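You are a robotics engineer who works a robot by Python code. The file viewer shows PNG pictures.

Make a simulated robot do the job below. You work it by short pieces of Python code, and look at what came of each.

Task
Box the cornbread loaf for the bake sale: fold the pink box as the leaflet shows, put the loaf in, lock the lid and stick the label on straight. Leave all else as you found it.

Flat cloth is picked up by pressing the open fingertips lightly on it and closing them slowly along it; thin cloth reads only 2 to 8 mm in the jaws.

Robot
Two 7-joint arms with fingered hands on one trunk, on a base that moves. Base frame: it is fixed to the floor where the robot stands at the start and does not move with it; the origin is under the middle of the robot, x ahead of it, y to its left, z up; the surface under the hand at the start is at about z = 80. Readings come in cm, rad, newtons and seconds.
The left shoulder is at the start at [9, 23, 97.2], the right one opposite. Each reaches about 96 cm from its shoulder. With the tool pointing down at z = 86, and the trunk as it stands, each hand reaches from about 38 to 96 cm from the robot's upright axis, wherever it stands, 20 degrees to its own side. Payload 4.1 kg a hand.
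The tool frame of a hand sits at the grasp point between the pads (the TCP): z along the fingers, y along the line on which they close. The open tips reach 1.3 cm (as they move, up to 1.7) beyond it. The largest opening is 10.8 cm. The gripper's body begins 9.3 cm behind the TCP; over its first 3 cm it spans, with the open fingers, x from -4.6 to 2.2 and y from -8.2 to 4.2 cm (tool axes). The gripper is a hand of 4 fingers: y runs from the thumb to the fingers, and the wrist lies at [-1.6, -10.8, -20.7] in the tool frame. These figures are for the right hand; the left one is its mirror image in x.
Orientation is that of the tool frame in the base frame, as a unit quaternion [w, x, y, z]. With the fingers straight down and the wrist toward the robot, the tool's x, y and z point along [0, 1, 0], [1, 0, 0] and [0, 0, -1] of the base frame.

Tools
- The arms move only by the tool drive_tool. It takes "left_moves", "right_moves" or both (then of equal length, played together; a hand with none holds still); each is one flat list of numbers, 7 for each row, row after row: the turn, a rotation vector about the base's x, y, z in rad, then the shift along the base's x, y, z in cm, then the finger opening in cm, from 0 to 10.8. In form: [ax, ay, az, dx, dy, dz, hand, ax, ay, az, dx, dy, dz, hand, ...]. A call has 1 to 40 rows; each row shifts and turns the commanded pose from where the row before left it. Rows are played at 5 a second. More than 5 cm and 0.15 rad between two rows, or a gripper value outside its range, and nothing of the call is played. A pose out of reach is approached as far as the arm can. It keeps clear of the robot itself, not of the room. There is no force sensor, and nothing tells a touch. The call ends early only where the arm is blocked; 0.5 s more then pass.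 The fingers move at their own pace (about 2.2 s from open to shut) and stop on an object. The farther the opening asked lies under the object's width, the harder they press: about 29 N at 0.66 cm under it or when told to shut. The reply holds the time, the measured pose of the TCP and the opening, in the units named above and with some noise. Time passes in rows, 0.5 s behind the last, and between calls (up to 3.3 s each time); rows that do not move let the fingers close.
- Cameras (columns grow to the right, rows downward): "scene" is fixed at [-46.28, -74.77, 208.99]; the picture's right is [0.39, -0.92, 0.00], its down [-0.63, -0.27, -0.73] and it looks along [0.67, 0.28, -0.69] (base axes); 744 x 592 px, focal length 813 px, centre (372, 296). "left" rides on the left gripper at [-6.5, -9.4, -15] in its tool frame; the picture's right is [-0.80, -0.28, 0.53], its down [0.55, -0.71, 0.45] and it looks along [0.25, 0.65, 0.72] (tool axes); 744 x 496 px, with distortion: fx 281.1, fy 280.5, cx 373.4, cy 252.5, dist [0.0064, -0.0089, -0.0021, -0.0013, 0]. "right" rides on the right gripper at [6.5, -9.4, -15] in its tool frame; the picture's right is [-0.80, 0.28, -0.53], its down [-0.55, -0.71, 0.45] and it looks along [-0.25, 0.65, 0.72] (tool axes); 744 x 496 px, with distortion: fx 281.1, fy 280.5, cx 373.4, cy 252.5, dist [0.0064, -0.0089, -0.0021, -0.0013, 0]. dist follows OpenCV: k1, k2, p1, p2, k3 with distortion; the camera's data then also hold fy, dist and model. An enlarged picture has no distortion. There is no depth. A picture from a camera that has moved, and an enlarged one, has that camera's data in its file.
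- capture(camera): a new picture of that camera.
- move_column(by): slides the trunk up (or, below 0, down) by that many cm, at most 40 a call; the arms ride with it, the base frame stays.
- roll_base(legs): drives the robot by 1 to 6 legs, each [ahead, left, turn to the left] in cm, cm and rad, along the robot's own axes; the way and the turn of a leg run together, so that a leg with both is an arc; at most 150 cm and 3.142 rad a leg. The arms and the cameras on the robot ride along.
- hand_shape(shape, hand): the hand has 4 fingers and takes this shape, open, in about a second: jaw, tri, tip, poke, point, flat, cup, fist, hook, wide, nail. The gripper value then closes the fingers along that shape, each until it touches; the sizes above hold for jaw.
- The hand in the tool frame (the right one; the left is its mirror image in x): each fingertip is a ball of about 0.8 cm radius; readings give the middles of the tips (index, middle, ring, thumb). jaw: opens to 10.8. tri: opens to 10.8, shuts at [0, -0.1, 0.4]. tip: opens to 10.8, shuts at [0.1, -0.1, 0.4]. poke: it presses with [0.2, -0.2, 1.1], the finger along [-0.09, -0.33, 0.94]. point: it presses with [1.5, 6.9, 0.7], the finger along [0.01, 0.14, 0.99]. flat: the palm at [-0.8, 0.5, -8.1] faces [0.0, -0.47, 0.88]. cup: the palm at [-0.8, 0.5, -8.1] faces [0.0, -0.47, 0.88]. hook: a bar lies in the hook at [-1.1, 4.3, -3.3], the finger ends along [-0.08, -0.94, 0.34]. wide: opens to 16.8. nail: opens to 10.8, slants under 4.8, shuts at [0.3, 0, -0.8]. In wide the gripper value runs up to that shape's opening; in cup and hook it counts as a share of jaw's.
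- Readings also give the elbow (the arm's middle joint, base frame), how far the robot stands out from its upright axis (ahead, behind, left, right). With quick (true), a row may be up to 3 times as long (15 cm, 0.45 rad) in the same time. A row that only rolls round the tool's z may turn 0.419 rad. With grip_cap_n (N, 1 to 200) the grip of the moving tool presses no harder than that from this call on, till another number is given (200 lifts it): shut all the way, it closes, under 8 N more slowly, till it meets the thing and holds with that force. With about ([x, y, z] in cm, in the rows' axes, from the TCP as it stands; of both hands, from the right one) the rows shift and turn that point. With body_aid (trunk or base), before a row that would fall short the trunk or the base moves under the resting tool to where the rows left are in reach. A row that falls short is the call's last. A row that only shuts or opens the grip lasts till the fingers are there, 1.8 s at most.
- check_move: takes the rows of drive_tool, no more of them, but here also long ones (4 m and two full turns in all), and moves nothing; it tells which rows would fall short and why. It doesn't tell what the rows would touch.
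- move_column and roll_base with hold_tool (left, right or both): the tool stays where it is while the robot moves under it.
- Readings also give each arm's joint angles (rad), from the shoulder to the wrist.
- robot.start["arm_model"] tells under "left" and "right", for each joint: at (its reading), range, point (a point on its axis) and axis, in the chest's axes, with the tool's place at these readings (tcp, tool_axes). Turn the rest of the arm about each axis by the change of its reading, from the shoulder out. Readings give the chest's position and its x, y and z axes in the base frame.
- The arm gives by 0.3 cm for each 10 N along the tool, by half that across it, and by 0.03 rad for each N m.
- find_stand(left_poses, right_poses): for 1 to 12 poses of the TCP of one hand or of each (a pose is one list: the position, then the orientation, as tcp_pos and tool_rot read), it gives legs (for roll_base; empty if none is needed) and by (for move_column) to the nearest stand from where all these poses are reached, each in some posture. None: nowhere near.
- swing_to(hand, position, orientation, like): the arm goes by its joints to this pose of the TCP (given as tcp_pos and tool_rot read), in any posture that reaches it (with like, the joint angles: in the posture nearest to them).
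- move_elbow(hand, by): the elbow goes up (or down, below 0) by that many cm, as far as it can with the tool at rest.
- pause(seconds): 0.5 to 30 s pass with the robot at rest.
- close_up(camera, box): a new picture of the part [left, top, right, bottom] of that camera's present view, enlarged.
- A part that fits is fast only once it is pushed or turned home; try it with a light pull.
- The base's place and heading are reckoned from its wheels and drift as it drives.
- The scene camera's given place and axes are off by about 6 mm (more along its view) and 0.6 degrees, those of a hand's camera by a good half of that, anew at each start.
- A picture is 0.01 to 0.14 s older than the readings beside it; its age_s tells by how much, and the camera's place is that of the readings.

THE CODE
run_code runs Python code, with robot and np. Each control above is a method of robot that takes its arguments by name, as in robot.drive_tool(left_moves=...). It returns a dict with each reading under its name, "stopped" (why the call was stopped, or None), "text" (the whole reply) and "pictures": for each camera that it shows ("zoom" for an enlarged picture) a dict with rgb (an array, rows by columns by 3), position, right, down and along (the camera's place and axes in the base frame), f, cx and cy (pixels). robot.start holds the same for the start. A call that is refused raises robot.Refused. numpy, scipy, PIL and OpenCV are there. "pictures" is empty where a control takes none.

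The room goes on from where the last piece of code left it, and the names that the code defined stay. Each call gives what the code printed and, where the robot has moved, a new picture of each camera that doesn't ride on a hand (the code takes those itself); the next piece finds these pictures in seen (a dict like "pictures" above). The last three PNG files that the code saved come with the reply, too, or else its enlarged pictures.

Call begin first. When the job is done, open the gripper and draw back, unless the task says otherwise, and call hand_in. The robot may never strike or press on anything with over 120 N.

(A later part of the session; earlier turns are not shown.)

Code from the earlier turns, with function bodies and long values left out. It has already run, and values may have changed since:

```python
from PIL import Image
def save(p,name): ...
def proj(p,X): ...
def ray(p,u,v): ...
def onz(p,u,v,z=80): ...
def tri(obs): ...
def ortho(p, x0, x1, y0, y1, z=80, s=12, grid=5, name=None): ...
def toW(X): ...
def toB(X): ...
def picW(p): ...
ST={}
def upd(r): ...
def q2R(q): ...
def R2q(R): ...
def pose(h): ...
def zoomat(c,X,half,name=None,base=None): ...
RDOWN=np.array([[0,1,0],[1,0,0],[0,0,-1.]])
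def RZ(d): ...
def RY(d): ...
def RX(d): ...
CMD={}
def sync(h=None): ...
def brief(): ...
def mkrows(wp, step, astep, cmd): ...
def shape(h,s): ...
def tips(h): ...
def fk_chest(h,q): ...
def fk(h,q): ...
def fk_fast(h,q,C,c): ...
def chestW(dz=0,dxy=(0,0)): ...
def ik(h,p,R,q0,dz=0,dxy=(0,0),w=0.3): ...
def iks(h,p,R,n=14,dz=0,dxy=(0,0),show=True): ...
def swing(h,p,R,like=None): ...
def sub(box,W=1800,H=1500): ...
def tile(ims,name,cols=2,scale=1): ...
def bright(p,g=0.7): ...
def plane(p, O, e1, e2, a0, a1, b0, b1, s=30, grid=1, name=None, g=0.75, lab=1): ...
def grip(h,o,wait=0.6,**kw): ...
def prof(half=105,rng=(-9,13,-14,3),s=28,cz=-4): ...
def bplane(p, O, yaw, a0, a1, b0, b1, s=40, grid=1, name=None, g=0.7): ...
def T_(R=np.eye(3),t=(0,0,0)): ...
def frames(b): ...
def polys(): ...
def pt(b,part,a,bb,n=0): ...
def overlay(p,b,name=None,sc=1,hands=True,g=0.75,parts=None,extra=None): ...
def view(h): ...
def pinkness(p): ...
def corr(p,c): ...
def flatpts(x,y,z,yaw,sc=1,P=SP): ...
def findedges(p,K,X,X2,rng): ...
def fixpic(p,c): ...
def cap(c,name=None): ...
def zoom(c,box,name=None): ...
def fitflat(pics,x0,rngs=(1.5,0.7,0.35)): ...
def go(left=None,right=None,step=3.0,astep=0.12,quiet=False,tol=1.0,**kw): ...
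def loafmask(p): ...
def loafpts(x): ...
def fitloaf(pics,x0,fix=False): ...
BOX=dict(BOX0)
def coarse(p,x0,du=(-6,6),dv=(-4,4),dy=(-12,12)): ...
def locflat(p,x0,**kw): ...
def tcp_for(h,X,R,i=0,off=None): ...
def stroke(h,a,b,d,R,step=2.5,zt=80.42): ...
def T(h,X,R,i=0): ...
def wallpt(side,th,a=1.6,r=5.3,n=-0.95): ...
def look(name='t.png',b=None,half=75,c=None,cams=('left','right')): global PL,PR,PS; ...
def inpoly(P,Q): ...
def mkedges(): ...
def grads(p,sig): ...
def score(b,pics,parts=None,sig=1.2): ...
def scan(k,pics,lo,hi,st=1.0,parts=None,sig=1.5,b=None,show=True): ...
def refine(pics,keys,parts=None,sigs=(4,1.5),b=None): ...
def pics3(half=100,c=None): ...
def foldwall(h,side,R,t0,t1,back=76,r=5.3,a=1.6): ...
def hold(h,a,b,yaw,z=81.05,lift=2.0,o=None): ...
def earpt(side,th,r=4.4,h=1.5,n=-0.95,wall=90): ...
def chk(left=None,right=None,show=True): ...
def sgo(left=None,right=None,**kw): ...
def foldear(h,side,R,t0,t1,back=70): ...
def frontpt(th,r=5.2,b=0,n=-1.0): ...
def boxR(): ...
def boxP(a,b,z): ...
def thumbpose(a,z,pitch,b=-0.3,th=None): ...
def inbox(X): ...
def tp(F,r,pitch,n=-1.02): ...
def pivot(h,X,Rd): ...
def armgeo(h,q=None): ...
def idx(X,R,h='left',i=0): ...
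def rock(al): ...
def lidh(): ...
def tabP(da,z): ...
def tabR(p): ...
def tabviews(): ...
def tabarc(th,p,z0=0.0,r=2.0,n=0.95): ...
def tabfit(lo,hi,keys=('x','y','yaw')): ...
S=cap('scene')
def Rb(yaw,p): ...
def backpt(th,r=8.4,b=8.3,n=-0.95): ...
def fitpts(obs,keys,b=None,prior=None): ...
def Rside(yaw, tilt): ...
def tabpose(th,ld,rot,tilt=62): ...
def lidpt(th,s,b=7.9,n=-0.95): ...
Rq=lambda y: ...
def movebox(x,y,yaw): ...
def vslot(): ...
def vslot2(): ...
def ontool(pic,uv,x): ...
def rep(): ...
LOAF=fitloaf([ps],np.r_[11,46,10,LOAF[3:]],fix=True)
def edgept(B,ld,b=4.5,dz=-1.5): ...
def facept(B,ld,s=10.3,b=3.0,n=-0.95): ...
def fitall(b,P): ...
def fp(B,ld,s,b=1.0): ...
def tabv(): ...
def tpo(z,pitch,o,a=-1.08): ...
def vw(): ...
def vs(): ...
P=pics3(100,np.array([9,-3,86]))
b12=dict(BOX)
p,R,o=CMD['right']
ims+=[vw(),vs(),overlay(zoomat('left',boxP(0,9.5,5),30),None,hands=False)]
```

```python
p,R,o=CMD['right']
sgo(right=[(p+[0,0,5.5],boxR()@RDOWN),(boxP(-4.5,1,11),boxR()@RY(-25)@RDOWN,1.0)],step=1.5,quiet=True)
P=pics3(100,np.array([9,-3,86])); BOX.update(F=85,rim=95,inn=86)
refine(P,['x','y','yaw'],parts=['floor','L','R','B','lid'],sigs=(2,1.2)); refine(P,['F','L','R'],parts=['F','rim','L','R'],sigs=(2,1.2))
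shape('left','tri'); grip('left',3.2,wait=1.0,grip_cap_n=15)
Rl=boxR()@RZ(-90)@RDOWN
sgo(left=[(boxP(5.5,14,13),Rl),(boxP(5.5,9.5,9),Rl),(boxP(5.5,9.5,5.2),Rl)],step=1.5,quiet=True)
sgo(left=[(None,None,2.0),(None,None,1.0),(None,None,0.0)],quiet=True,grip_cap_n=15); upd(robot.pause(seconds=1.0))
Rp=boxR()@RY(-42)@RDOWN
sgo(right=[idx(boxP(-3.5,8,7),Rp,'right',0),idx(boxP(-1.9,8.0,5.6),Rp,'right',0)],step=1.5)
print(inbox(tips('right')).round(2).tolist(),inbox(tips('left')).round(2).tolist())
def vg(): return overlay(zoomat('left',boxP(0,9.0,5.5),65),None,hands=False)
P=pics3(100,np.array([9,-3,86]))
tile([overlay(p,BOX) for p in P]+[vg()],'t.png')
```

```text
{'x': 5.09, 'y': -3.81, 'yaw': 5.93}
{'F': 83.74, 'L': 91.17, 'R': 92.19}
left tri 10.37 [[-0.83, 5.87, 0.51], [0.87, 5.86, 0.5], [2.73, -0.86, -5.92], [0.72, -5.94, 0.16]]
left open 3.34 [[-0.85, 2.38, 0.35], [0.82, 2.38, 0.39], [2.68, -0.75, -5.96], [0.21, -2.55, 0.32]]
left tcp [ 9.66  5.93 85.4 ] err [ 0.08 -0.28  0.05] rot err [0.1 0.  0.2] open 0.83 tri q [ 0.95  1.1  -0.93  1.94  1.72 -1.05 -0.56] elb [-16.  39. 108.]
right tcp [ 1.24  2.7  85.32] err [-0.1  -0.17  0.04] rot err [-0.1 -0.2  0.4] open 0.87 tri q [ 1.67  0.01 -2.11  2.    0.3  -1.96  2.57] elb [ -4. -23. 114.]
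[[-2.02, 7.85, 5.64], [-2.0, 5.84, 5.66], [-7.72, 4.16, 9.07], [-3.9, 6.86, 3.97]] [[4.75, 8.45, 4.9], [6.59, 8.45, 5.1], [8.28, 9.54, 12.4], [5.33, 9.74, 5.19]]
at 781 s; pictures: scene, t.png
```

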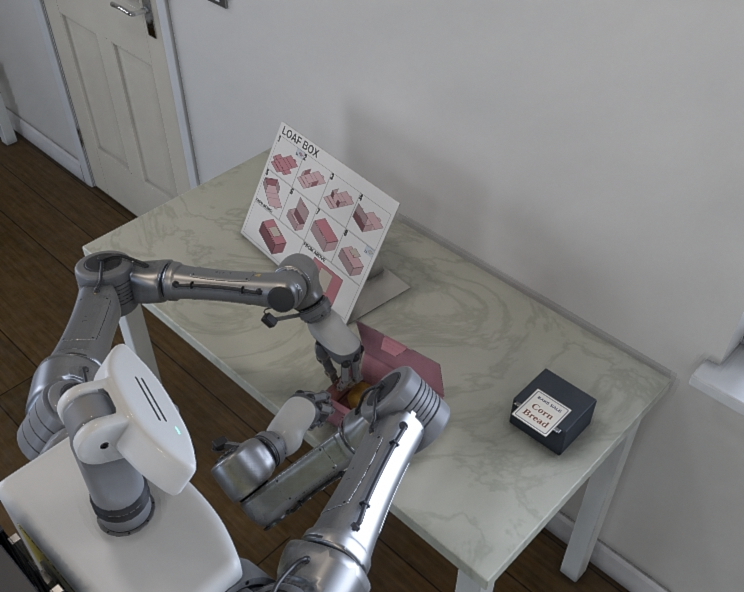

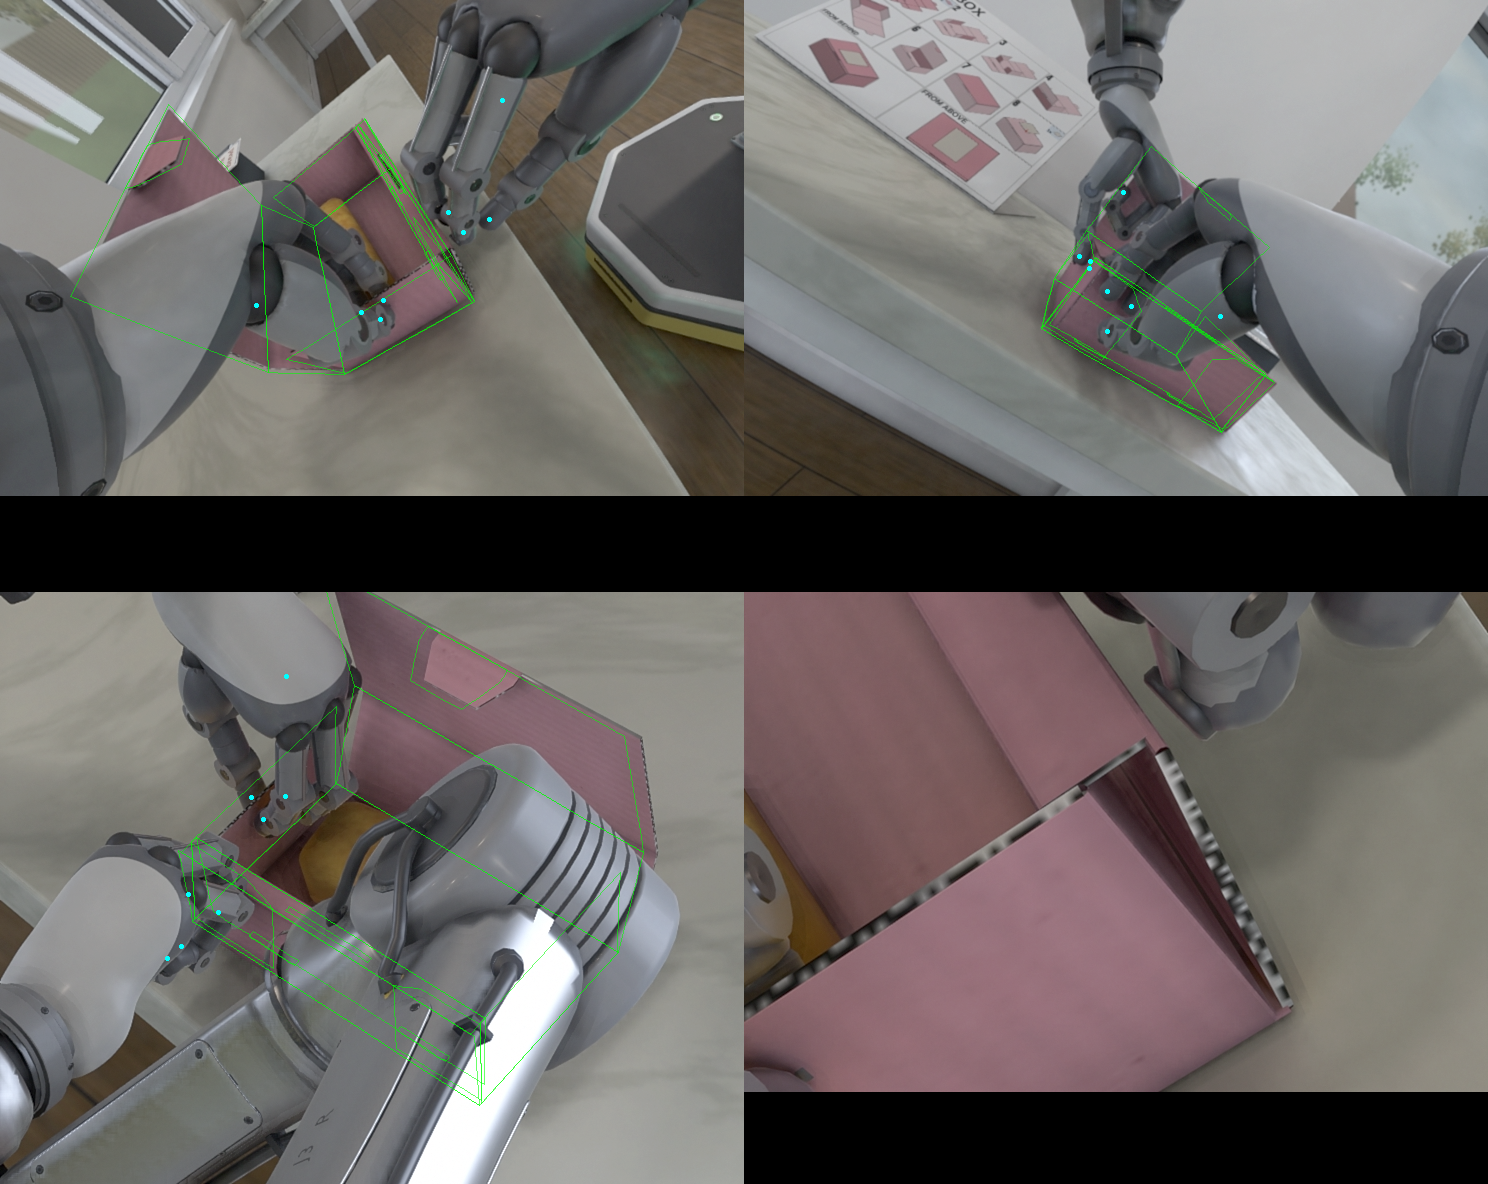

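```python
ims=[]
TR=np.array(ST['right_fingertips'][0])
for a_ in(-1.5,-1.2,-0.9,-0.6):
    sgo(right=[(boxP(a_,8.0,5.6)-Rp@TR,Rp)],step=0.15,quiet=True); rep(); print('  left err',(pose('left')[0]-CMD['left'][0]).round(2),ST['left_opening'])
    ims.append(vg())
tile(ims,'t.png')
```

```text
0.88 err [ 0.05 -0.1   0.07] [[-1.46, 7.89, 5.67], [-1.61, 6.05, 5.75], [-7.19, 4.25, 9.09], [-3.34, 6.92, 4.0]]
  left err [ 0.08 -0.27  0.06] 0.74
0.83 err [-0.06 -0.1   0.23] [[-1.27, 7.91, 5.83], [-1.3, 5.92, 5.8], [-6.98, 4.23, 9.25], [-3.26, 6.95, 4.18]]
  left err [ 0.1  -0.31  0.06] 0.74
0.91 err [-0.02 -0.02  0.11] [[-0.92, 7.99, 5.72], [-0.86, 6.13, 5.7], [-6.63, 4.32, 9.13], [-2.9, 7.04, 4.06]]
  left err [ 0.13 -0.3   0.09] 0.64
0.92 err [-0.14  0.09  0.2 ] [[-0.74, 8.11, 5.81], [-0.75, 6.1, 5.71], [-6.45, 4.44, 9.22], [-2.72, 7.15, 4.15]]
  left err [ 0.17 -0.36  0.25] 0.65
at 785 s; pictures: scene, t.png
```

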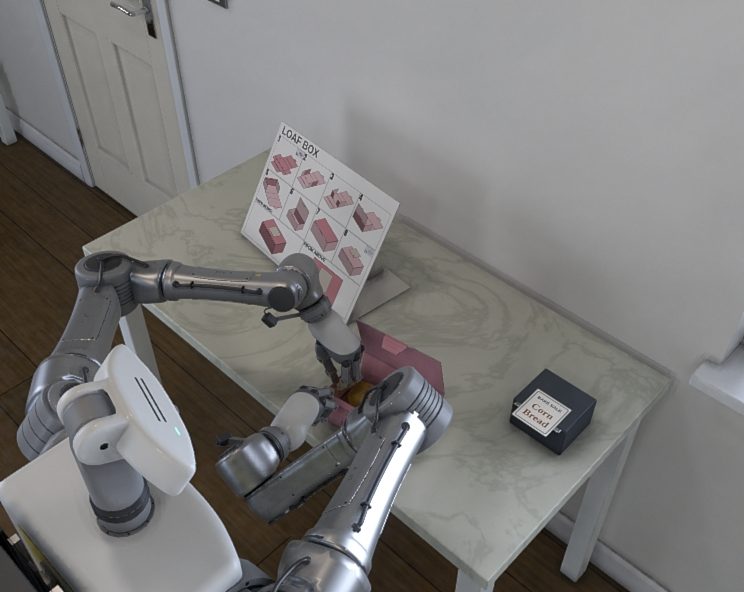

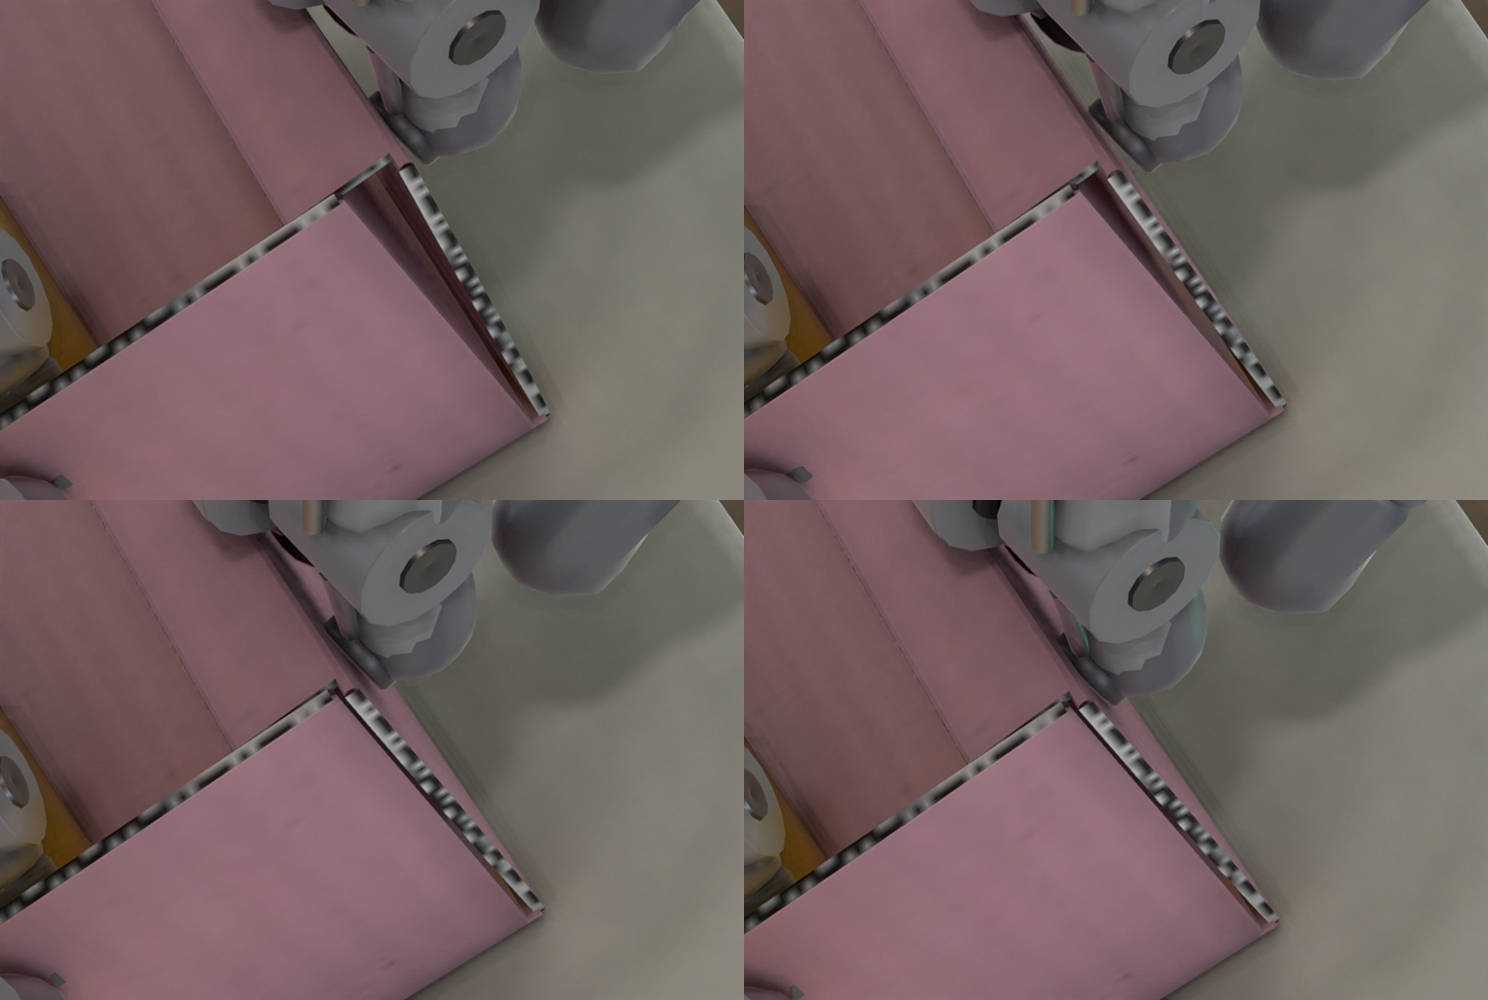

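```python
ims=[]
upd(robot.pause(seconds=1.0))
for a_ in(-1.1,-1.5,-2.6):
    sgo(right=[(boxP(a_,8.0,5.6)-Rp@TR,Rp)],step=0.2,quiet=True); rep()
    ims.append(vg())
upd(robot.pause(seconds=1.0))
ims.append(overlay(cap('left'),None,hands=False))
tile(ims,'t.png')
```

```text
0.98 err [-0.12 -0.19  0.11] [[-1.24, 7.82, 5.72], [-0.91, 5.94, 5.92], [-6.95, 4.15, 9.13], [-3.22, 6.87, 4.06]]
0.95 err [ 0.18 -0.05  0.19] [[-1.33, 7.93, 5.79], [-0.84, 6.0, 6.03], [-7.03, 4.26, 9.21], [-3.31, 6.98, 4.14]]
0.88 err [0.02 0.01 0.11] [[-2.58, 8.01, 5.71], [-2.45, 6.1, 5.75], [-8.28, 4.33, 9.13], [-4.56, 7.05, 4.06]]
at 790 s; pictures: scene, t.png
```

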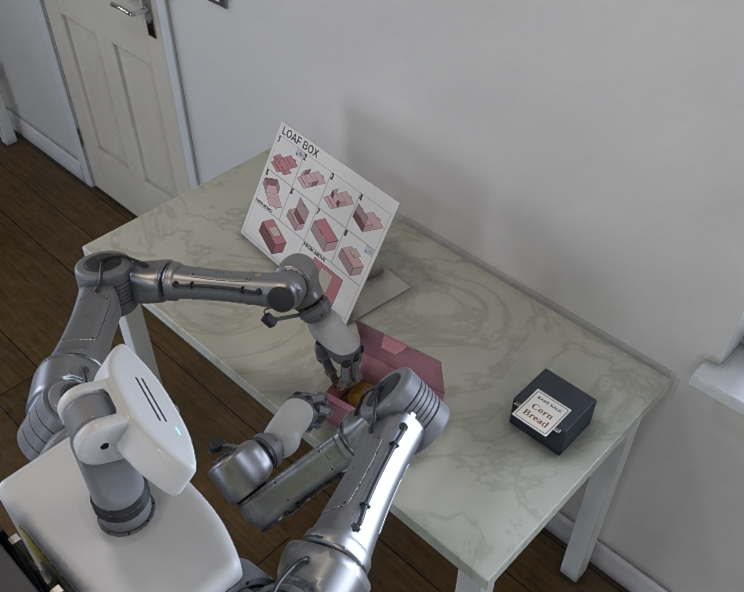

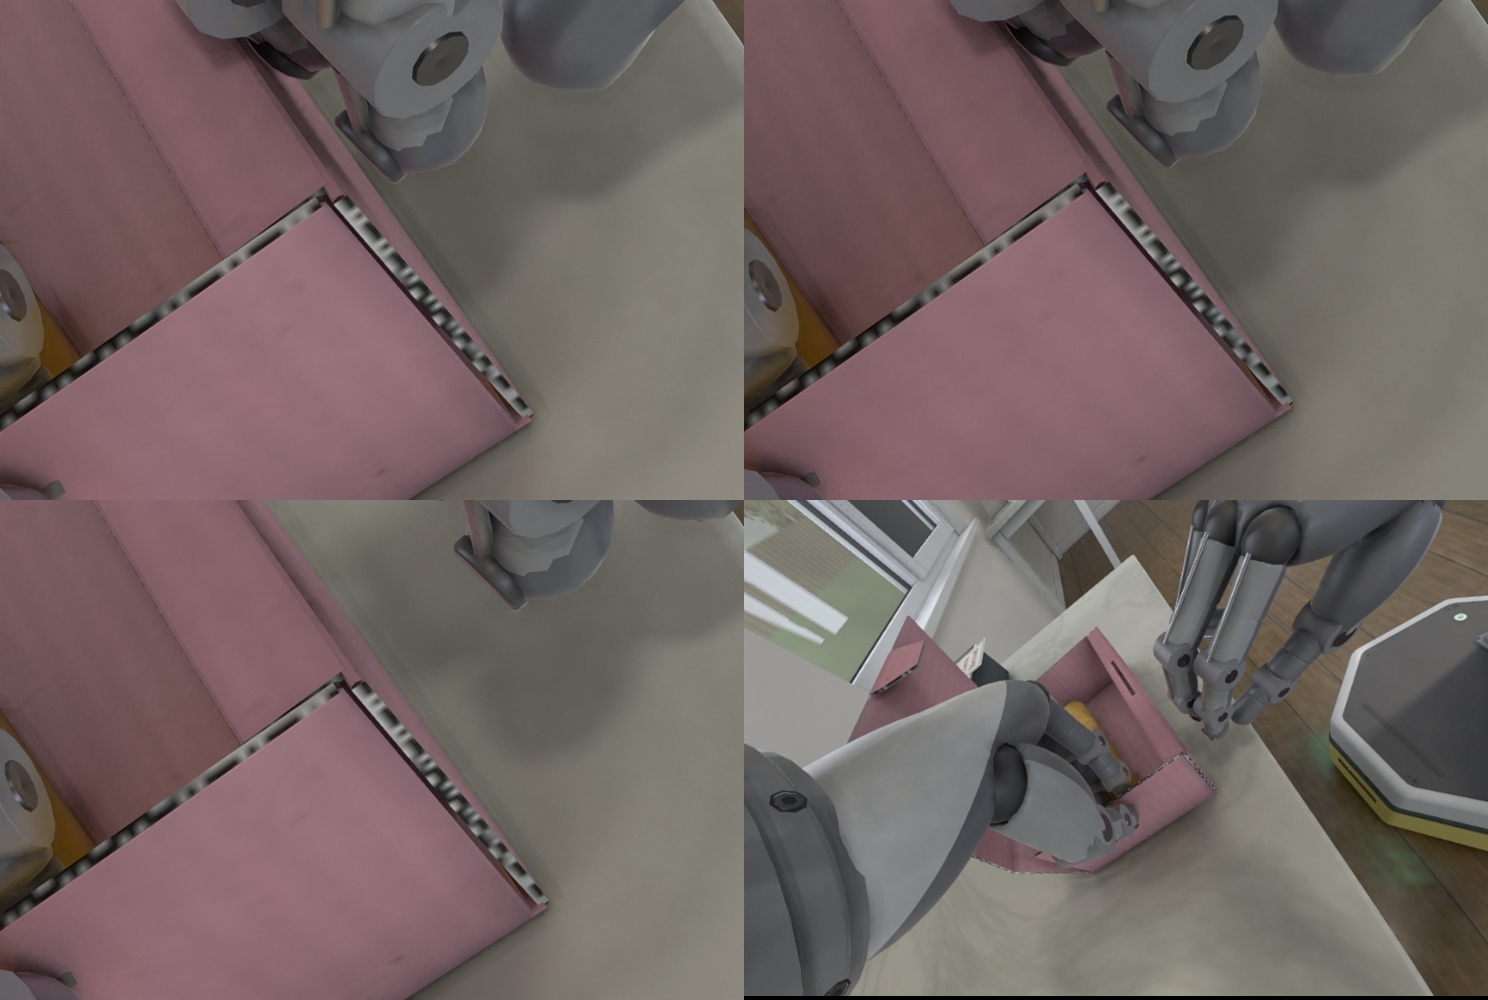

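```python
grip('left',3.0,wait=0.8)
p,R,o=CMD['left']
sgo(left=[(p+[0,0,3.5],R),(boxP(7,16,11),R),(boxP(11,17.0,11),boxR()@RZ(-90)@RY(15)@RDOWN)],step=1.5,quiet=True)
sgo(right=[(boxP(-6,-4,12),boxR()@RY(-25)@RDOWN),(boxP(1,-15,13),boxR()@RZ(45)@RY(-5)@RDOWN),(boxP(7.1,-18.5,6),boxR()@RZ(90)@RDOWN)],step=2.5,quiet=True)
P=pics3(100,np.array([10,-3,87])); BOX.update(F=89.5,rim=90,inn=90)
refine(P,['x','y','yaw'],parts=['floor','L','R','F','rim'],sigs=(3,1.2)); refine(P,['F','L','R'],parts=['F','rim','L','R'],sigs=(2,1.2)); refine(P,['B','lid','tab'],sigs=(3,1.2))
tile([overlay(P[2],BOX),vw(),vs(),overlay(zoomat('right',boxP(1,-2,4),90),None,hands=False)],'t.png')
```

```text
left open 2.84 [[-0.87, 2.17, 0.4], [0.82, 2.27, 0.42], [2.64, -0.71, -6.03], [0.13, -2.24, 0.32]]
{'x': 5.54, 'y': -4.73, 'yaw': 8.66}
{'F': 90.07, 'L': 92.09, 'R': 92.13}
{'B': 75.47, 'lid': 28.02, 'tab': 101.15}
at 800 s; pictures: scene, t.png
```

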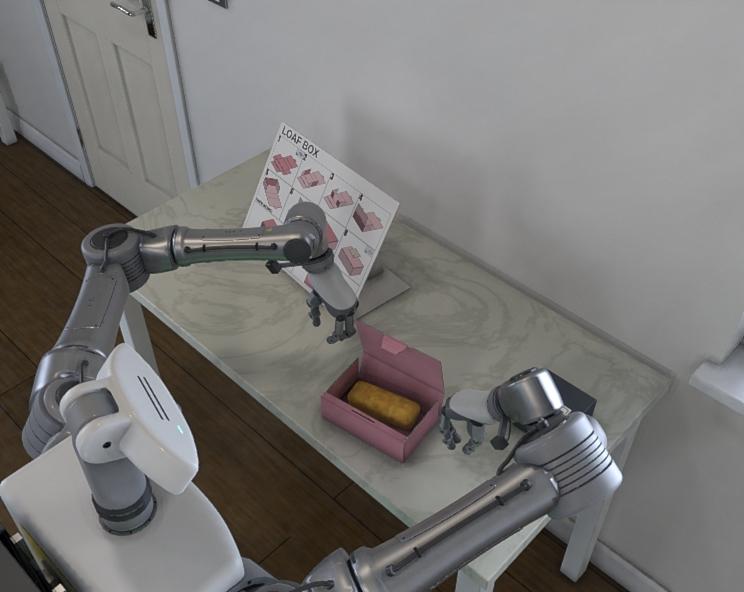

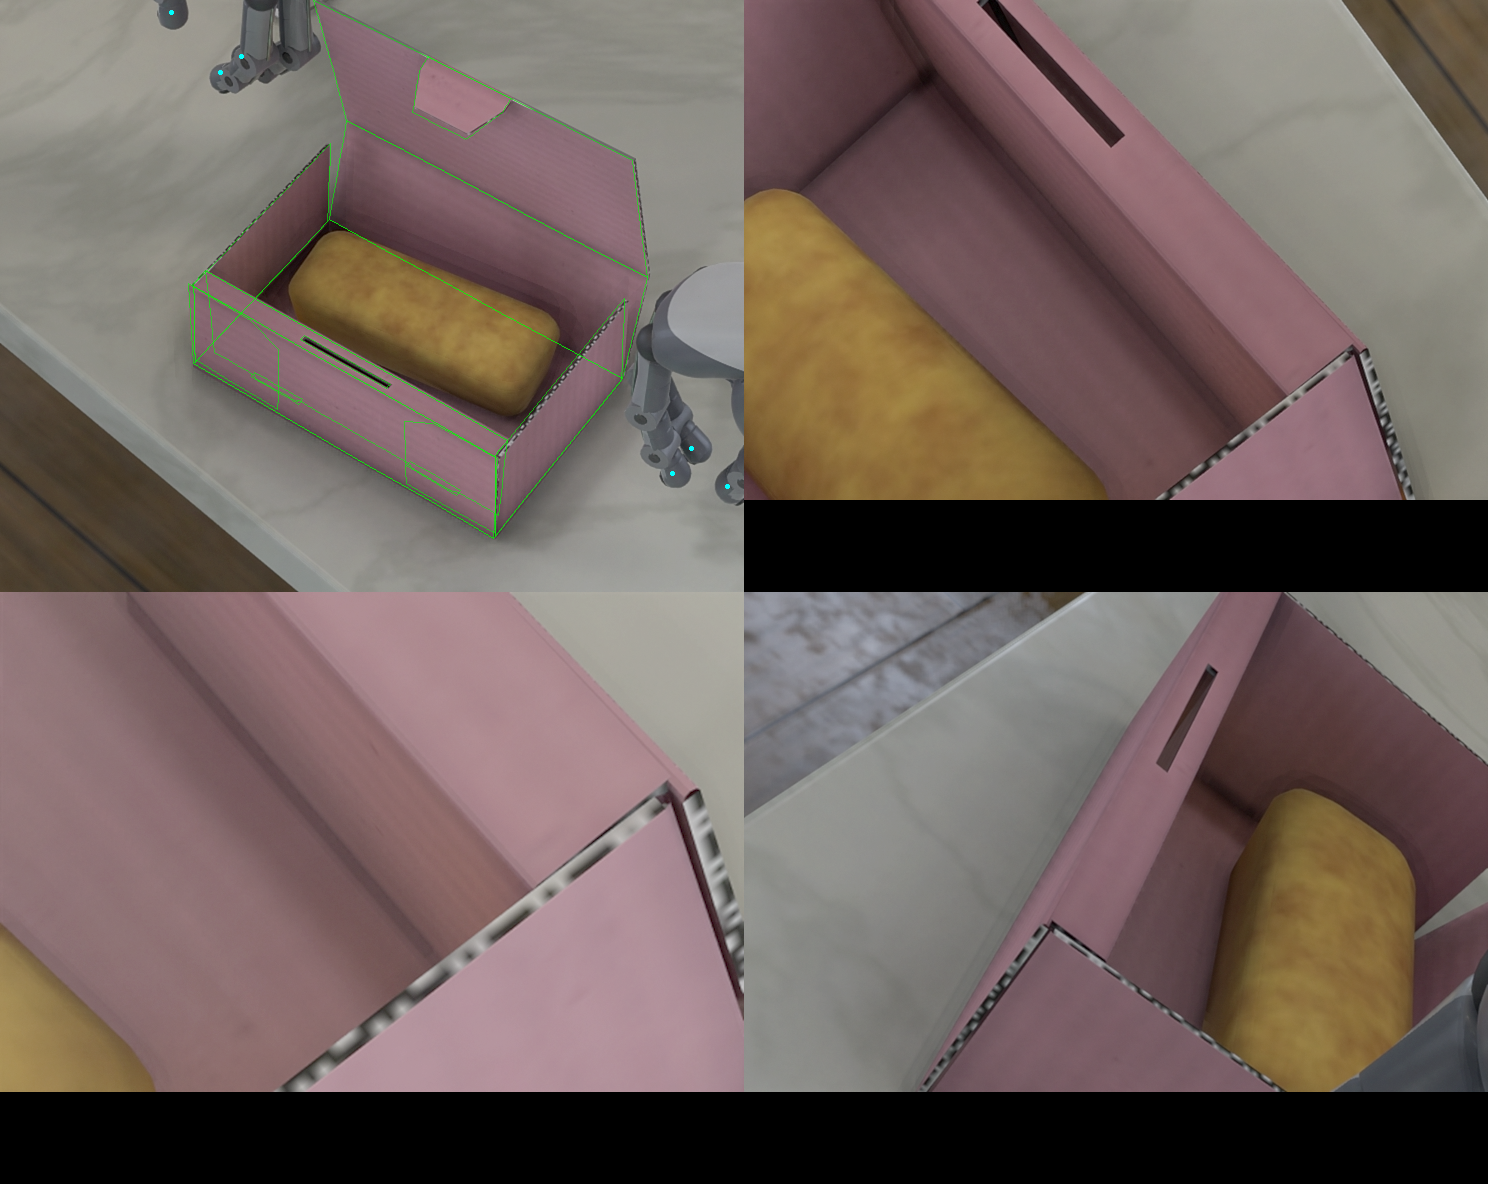

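```python
z1=zoomat('left',boxP(1.3,3,1.5),50)
bl=dict(BOX); refine([P[0]],['x','y','yaw'],b=bl,parts=['floor','L','R','F','rim'],sigs=(2,1.2))
z2=zoomat('left',boxP(1.3,-6,1.0),30)
im1=overlay(z1,bl,hands=False,g=0.55,parts=['floor','rim','L']); 
import cv2
def enh(p):
    g=p['rgb'].astype(np.float32); g=cv2.GaussianBlur(g,(0,0),1.2); m=g.mean(); return Image.fromarray(np.clip((g-m)*3+128,0,255).astype(np.uint8))
tile([im1,enh(z1),overlay(z2,bl,hands=False,g=0.55,parts=['floor','rim','R']),enh(z2)],'t.png')
LF=fitloaf([P[2]],np.r_[boxP(8,0,0)[:2],12,LOAF[3:]],fix=True); print(inbox([LF[0],LF[1],80]).round(2),LF[2]-BOX['yaw'])
```

```text
{'x': 5.45, 'y': -4.53, 'yaw': 9.04}
[13.73 -2.94 15.83] 0.067
[ 8.37  0.54 -0.15] 7.172165644008132
at 800 s; pictures: t.png
```

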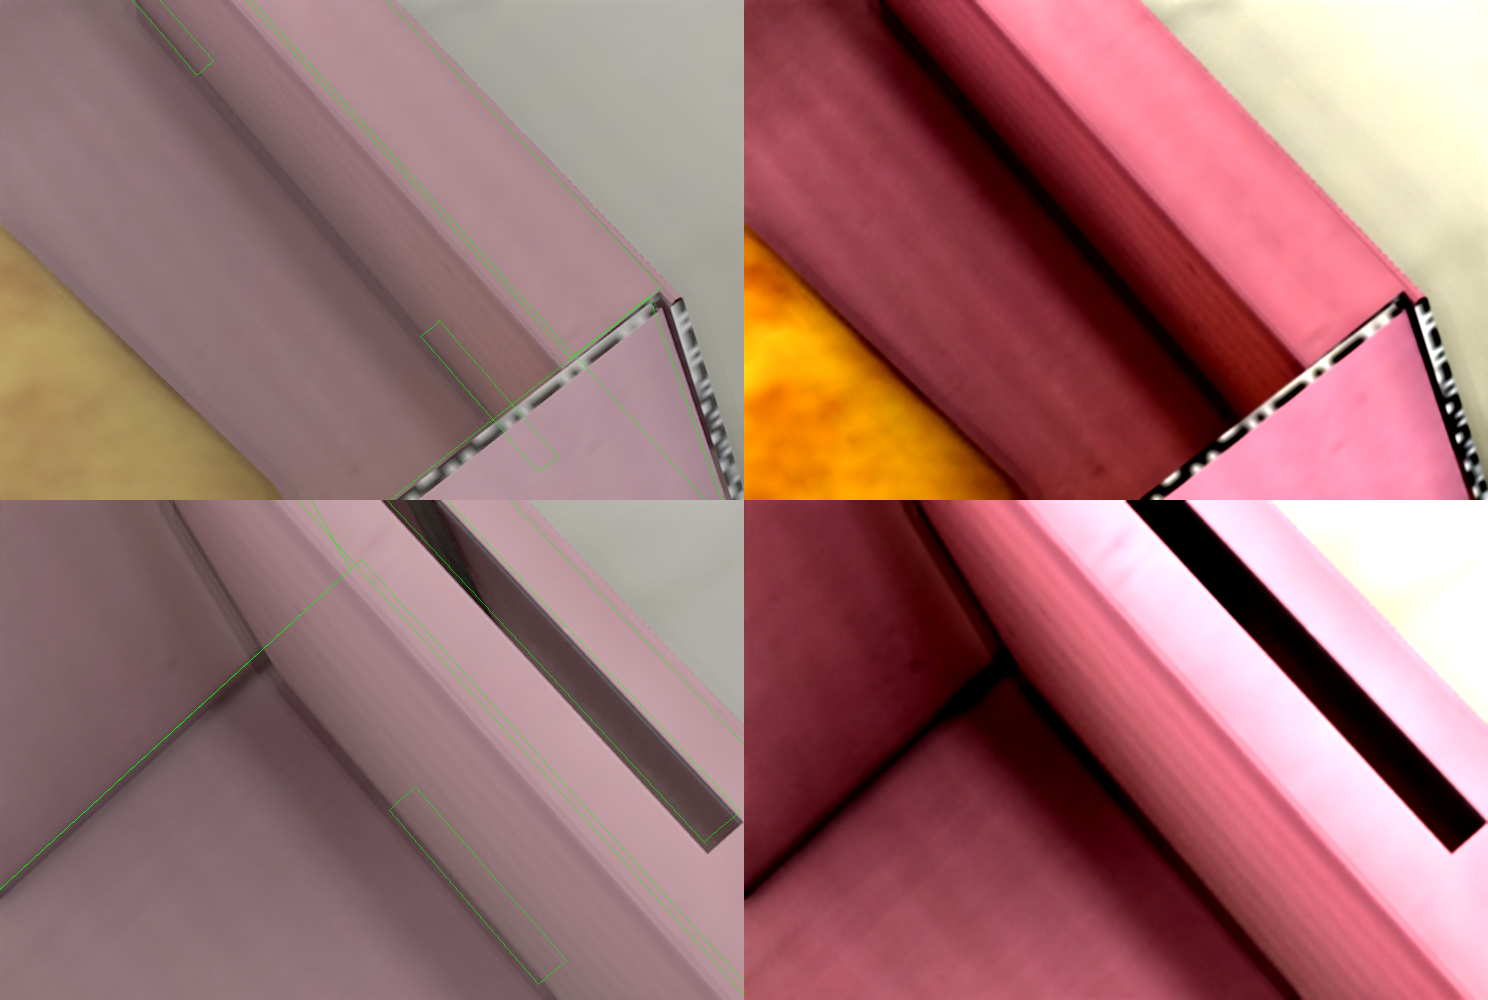

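```python
sgo(right=[(boxP(4,-19,12),boxR()@RZ(90)@RY(-20)@RDOWN)],quiet=True)
shape('right','poke'); upd(robot.pause(seconds=1.0)); print(ST['right_fingertips'])
Rr=boxR()@RZ(90)@RY(-35)@RDOWN
sgo(right=[idx(boxP(0.6,-8.3,10),Rr,'right',0),idx(boxP(0.6,-8.3,8.0),Rr,'right',0)],step=1.5)
print({k:v.round(0).tolist() for k,v in armgeo('right').items()}, inbox(tips('right')).round(2).tolist())
sgo(left=[(boxP(4,16,13),boxR()@RZ(-50)@RDOWN)],quiet=True)
shape('left','jaw'); grip('left',5.0,wait=1.0,grip_cap_n=8)
Rd=boxR()@RZ(7)@RDOWN
sgo(left=[(boxP(2,10,11),Rd)],step=2)
P=pics3(100,np.array([10,-3,87]))
tile([overlay(p,BOX) for p in P]+[overlay(zoomat('scene',boxP(0.6,-8.3,7),25,base=S),None)],'t.png')
```

```text
right poke 0.0 [[0.25, 0.57, 0.5], [-0.94, -0.42, -4.89], [-2.68, -0.87, -5.64], [0.76, 0.11, -4.23]]
[[0.28, 0.06, 0.34], [-0.91, -0.33, -5.07], [-2.72, -0.78, -5.84], [0.66, -0.27, -4.37]]
left tcp [14.16 14.01 91.26] err [-0.11 -0.23  0.11] rot err [-0.2  0.2  0.1] open 2.85 tri q [ 1.14  1.12 -0.97  1.75  1.75 -1.35 -0.63] elb [-14.  38. 113.]
right tcp [  7.75 -13.11  88.53] err [ 0.06 -0.06  0.14] rot err [0.3 0.4 0.1] open 0.0 poke q [ 1.38  0.89 -1.84  1.66  0.26  0.68  0.95] elb [ -8. -57. 114.]
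{'wrist': [12.0, -33.0, 99.0], 'fore': [9.0, -36.0, 94.0], 'cap': [7.0, -37.0, 91.0], 'top': [15.0, -32.0, 103.0], 'j5': [-0.0, -51.0, 108.0], 'elbow': [-7.0, -57.0, 114.0]} [[0.65, -8.37, 8.14], [1.87, -11.81, 12.32], [3.68, -12.62, 12.68], [0.38, -11.43, 11.76]]
left jaw 10.58 [[-0.86, 6.07, 0.4], [0.97, 6.0, 0.39], [2.9, 5.75, 0.12], [0.72, -6.15, 0.23]]
left open 4.99 [[-0.86, 3.17, 0.34], [1.03, 3.28, 0.39], [2.69, 3.38, 0.03], [0.31, -3.36, 0.32]]
left tcp [ 5.95  5.23 91.37] err [-0.05 -0.23  0.22] rot err [-0.1 -0.2  0.1] open 4.99 jaw q [ 0.96  0.98 -1.03  2.43  0.69 -1.83  1.71] elb [-14.  36. 105.]
right tcp [  7.74 -13.15  88.56] err [ 0.04 -0.1   0.17] rot err [0.3 0.2 0.1] open 0.0 poke q [ 1.38  0.9  -1.84  1.66  0.26  0.68  0.95] elb [ -8. -57. 114.]
at 814 s; pictures: scene, t.png
```

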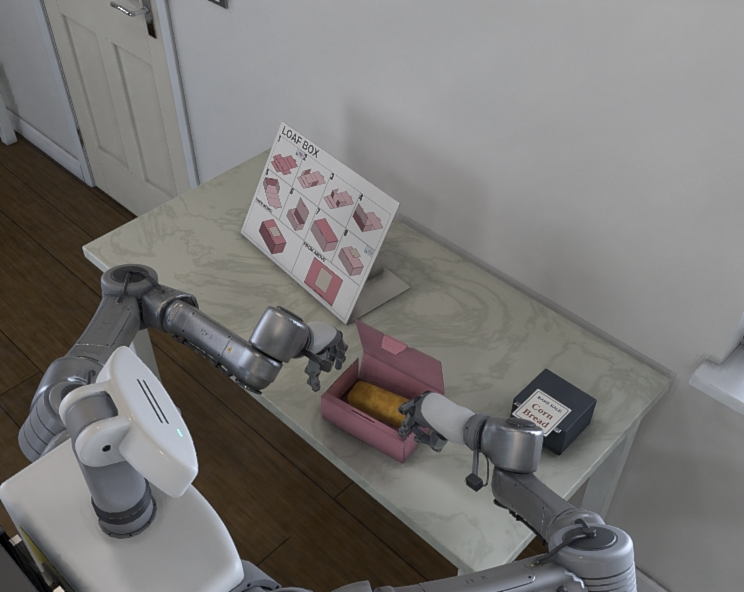

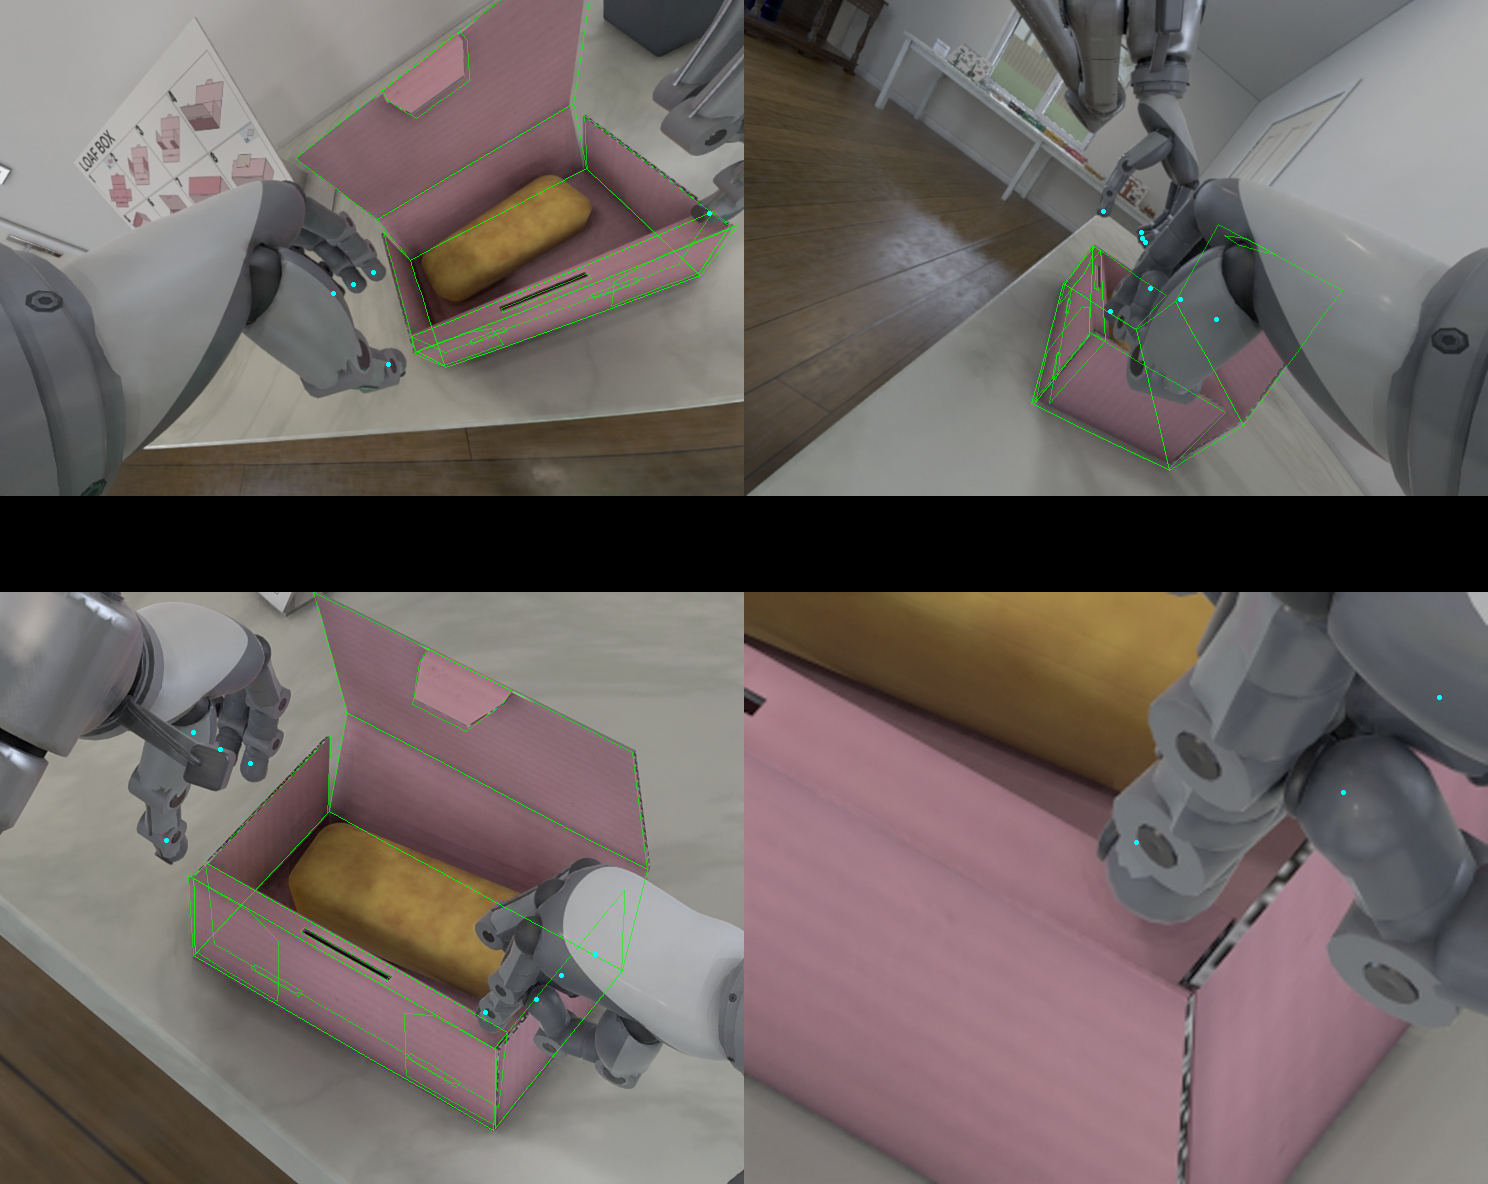

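```python
p,R,o=CMD['right']
for dz in(0.45,0.75):
    sgo(right=[(p-[0,0,dz],R)],step=0.2,quiet=True); rep()
Lc=inbox([LF[0],LF[1],80]); Gb=np.array([Lc[0],Lc[1],0])+RZ(7)@[0,-0.6,0]; print(Gb)
sgo(left=[(boxP(4.3,4,9.3),Rd,5.0),(boxP(6.0,1.5,7.8),Rd,5.6),(boxP(7.2,Gb[1],6.3),Rd,6.6),(boxP(Gb[0],Gb[1],5.6),Rd,6.6),(None,None,6.6)],step=1.0,quiet=True)
print(inbox(tips('left')).round(2).tolist())
P=pics3(100,np.array([12,-3,87]))
tile([overlay(p,BOX) for p in P],'t.png')
```

```text
0.0 err [ 0.15 -0.15  0.08] [[0.72, -8.47, 7.63], [1.93, -11.91, 11.81], [3.74, -12.72, 12.17], [0.45, -11.52, 11.25]]
0.0 err [ 0.09 -0.18  0.01] [[0.66, -8.49, 7.26], [1.87, -11.93, 11.44], [3.68, -12.74, 11.8], [0.39, -11.55, 10.88]]
[ 8.4442454  -0.05643538  0.        ]
[[12.43, -0.62, 5.1], [12.25, 1.18, 5.09], [12.07, 2.85, 5.58], [4.38, -0.46, 5.32]]
at 819 s; pictures: scene, t.png
```

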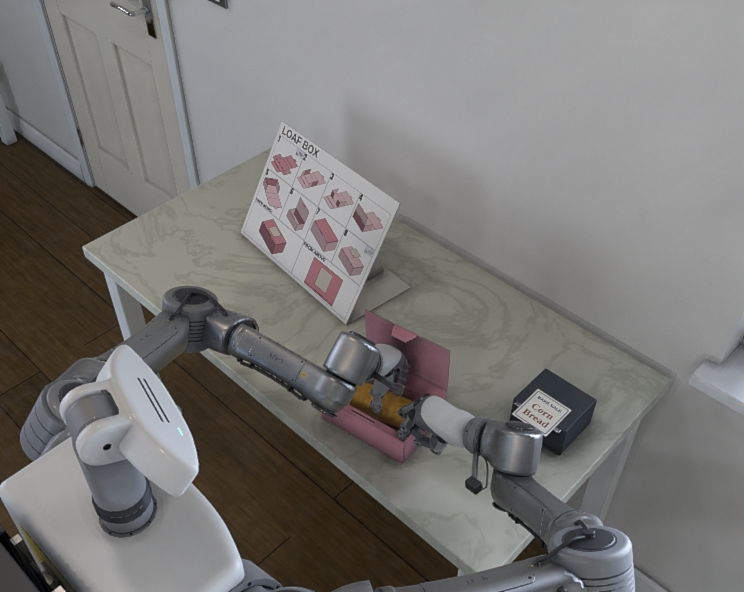

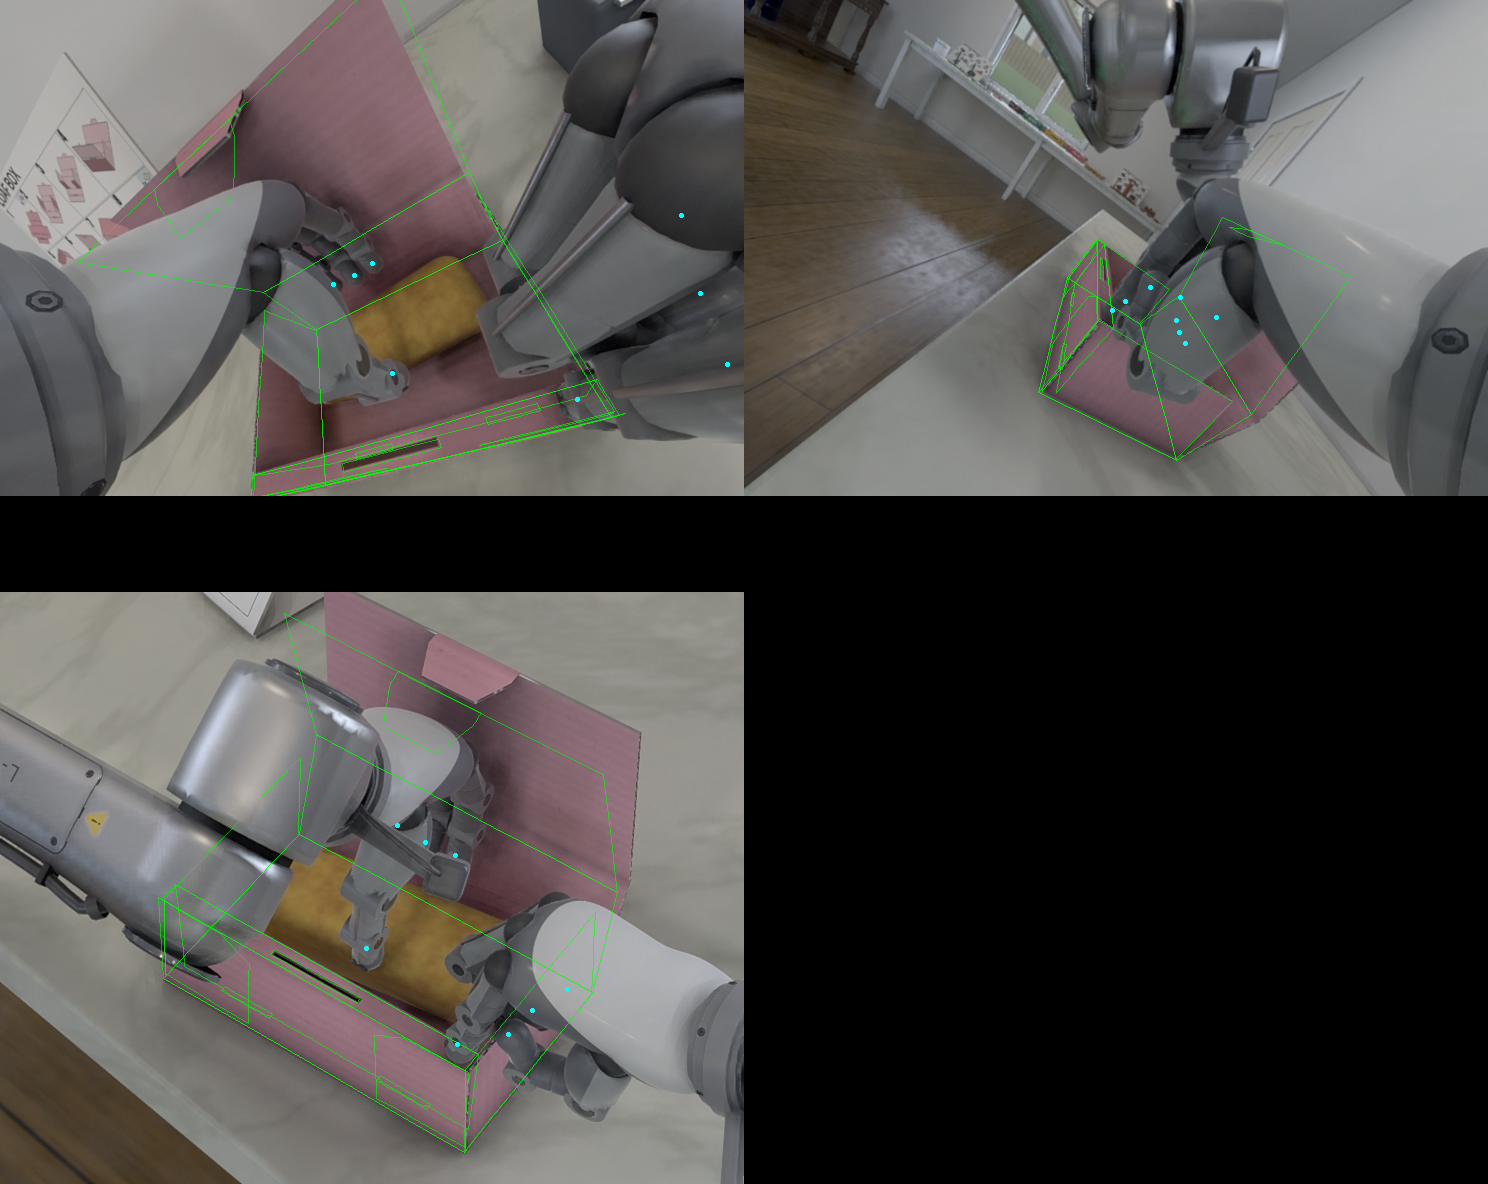

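```python
p,R,o=CMD['right']
z0=zoomat('left',boxP(0.6,-8.3,7),70)
for dz in(0.2,0.4):
    sgo(right=[(p-[0,0,dz],R)],step=0.2,quiet=True); rep(); print(ST['right_fingertips'][0])
    if (pose('right')[0]-CMD['right'][0])[2]>0.17: break
z1=zoomat('left',boxP(0.6,-8.3,7),70)
sgo(left=[(boxP(Gb[0]-0.1,Gb[1],2.5),Rd,6.6)],step=0.6)
P=pics3(100,np.array([12,-3,87]))
tile([overlay(z0,None),overlay(z1,None),overlay(P[0],BOX),overlay(P[2],BOX)],'t.png')
```

```text
0.0 err [ 0.01 -0.13  0.23] [[0.68, -8.39, 7.3], [1.8, -11.87, 11.46], [3.61, -12.68, 11.82], [0.31, -11.48, 10.9]]
[0.19, 0.1, 0.34]
left tcp [13.64 -3.79 82.78] err [-0.16 -0.26  0.13] rot err [-0.1 -0.1 -0.1] open 6.54 jaw q [ 1.    0.69 -1.2   2.02  0.52 -1.69  1.68] elb [ -9.  27. 100.]
right tcp [  7.69 -13.18  87.66] err [-0.   -0.13  0.22] rot err [0.3 0.2 0.1] open 0.0 poke q [ 1.36  0.88 -1.84  1.64  0.26  0.68  0.93] elb [ -7. -57. 113.]
at 822 s; pictures: scene, t.png
```

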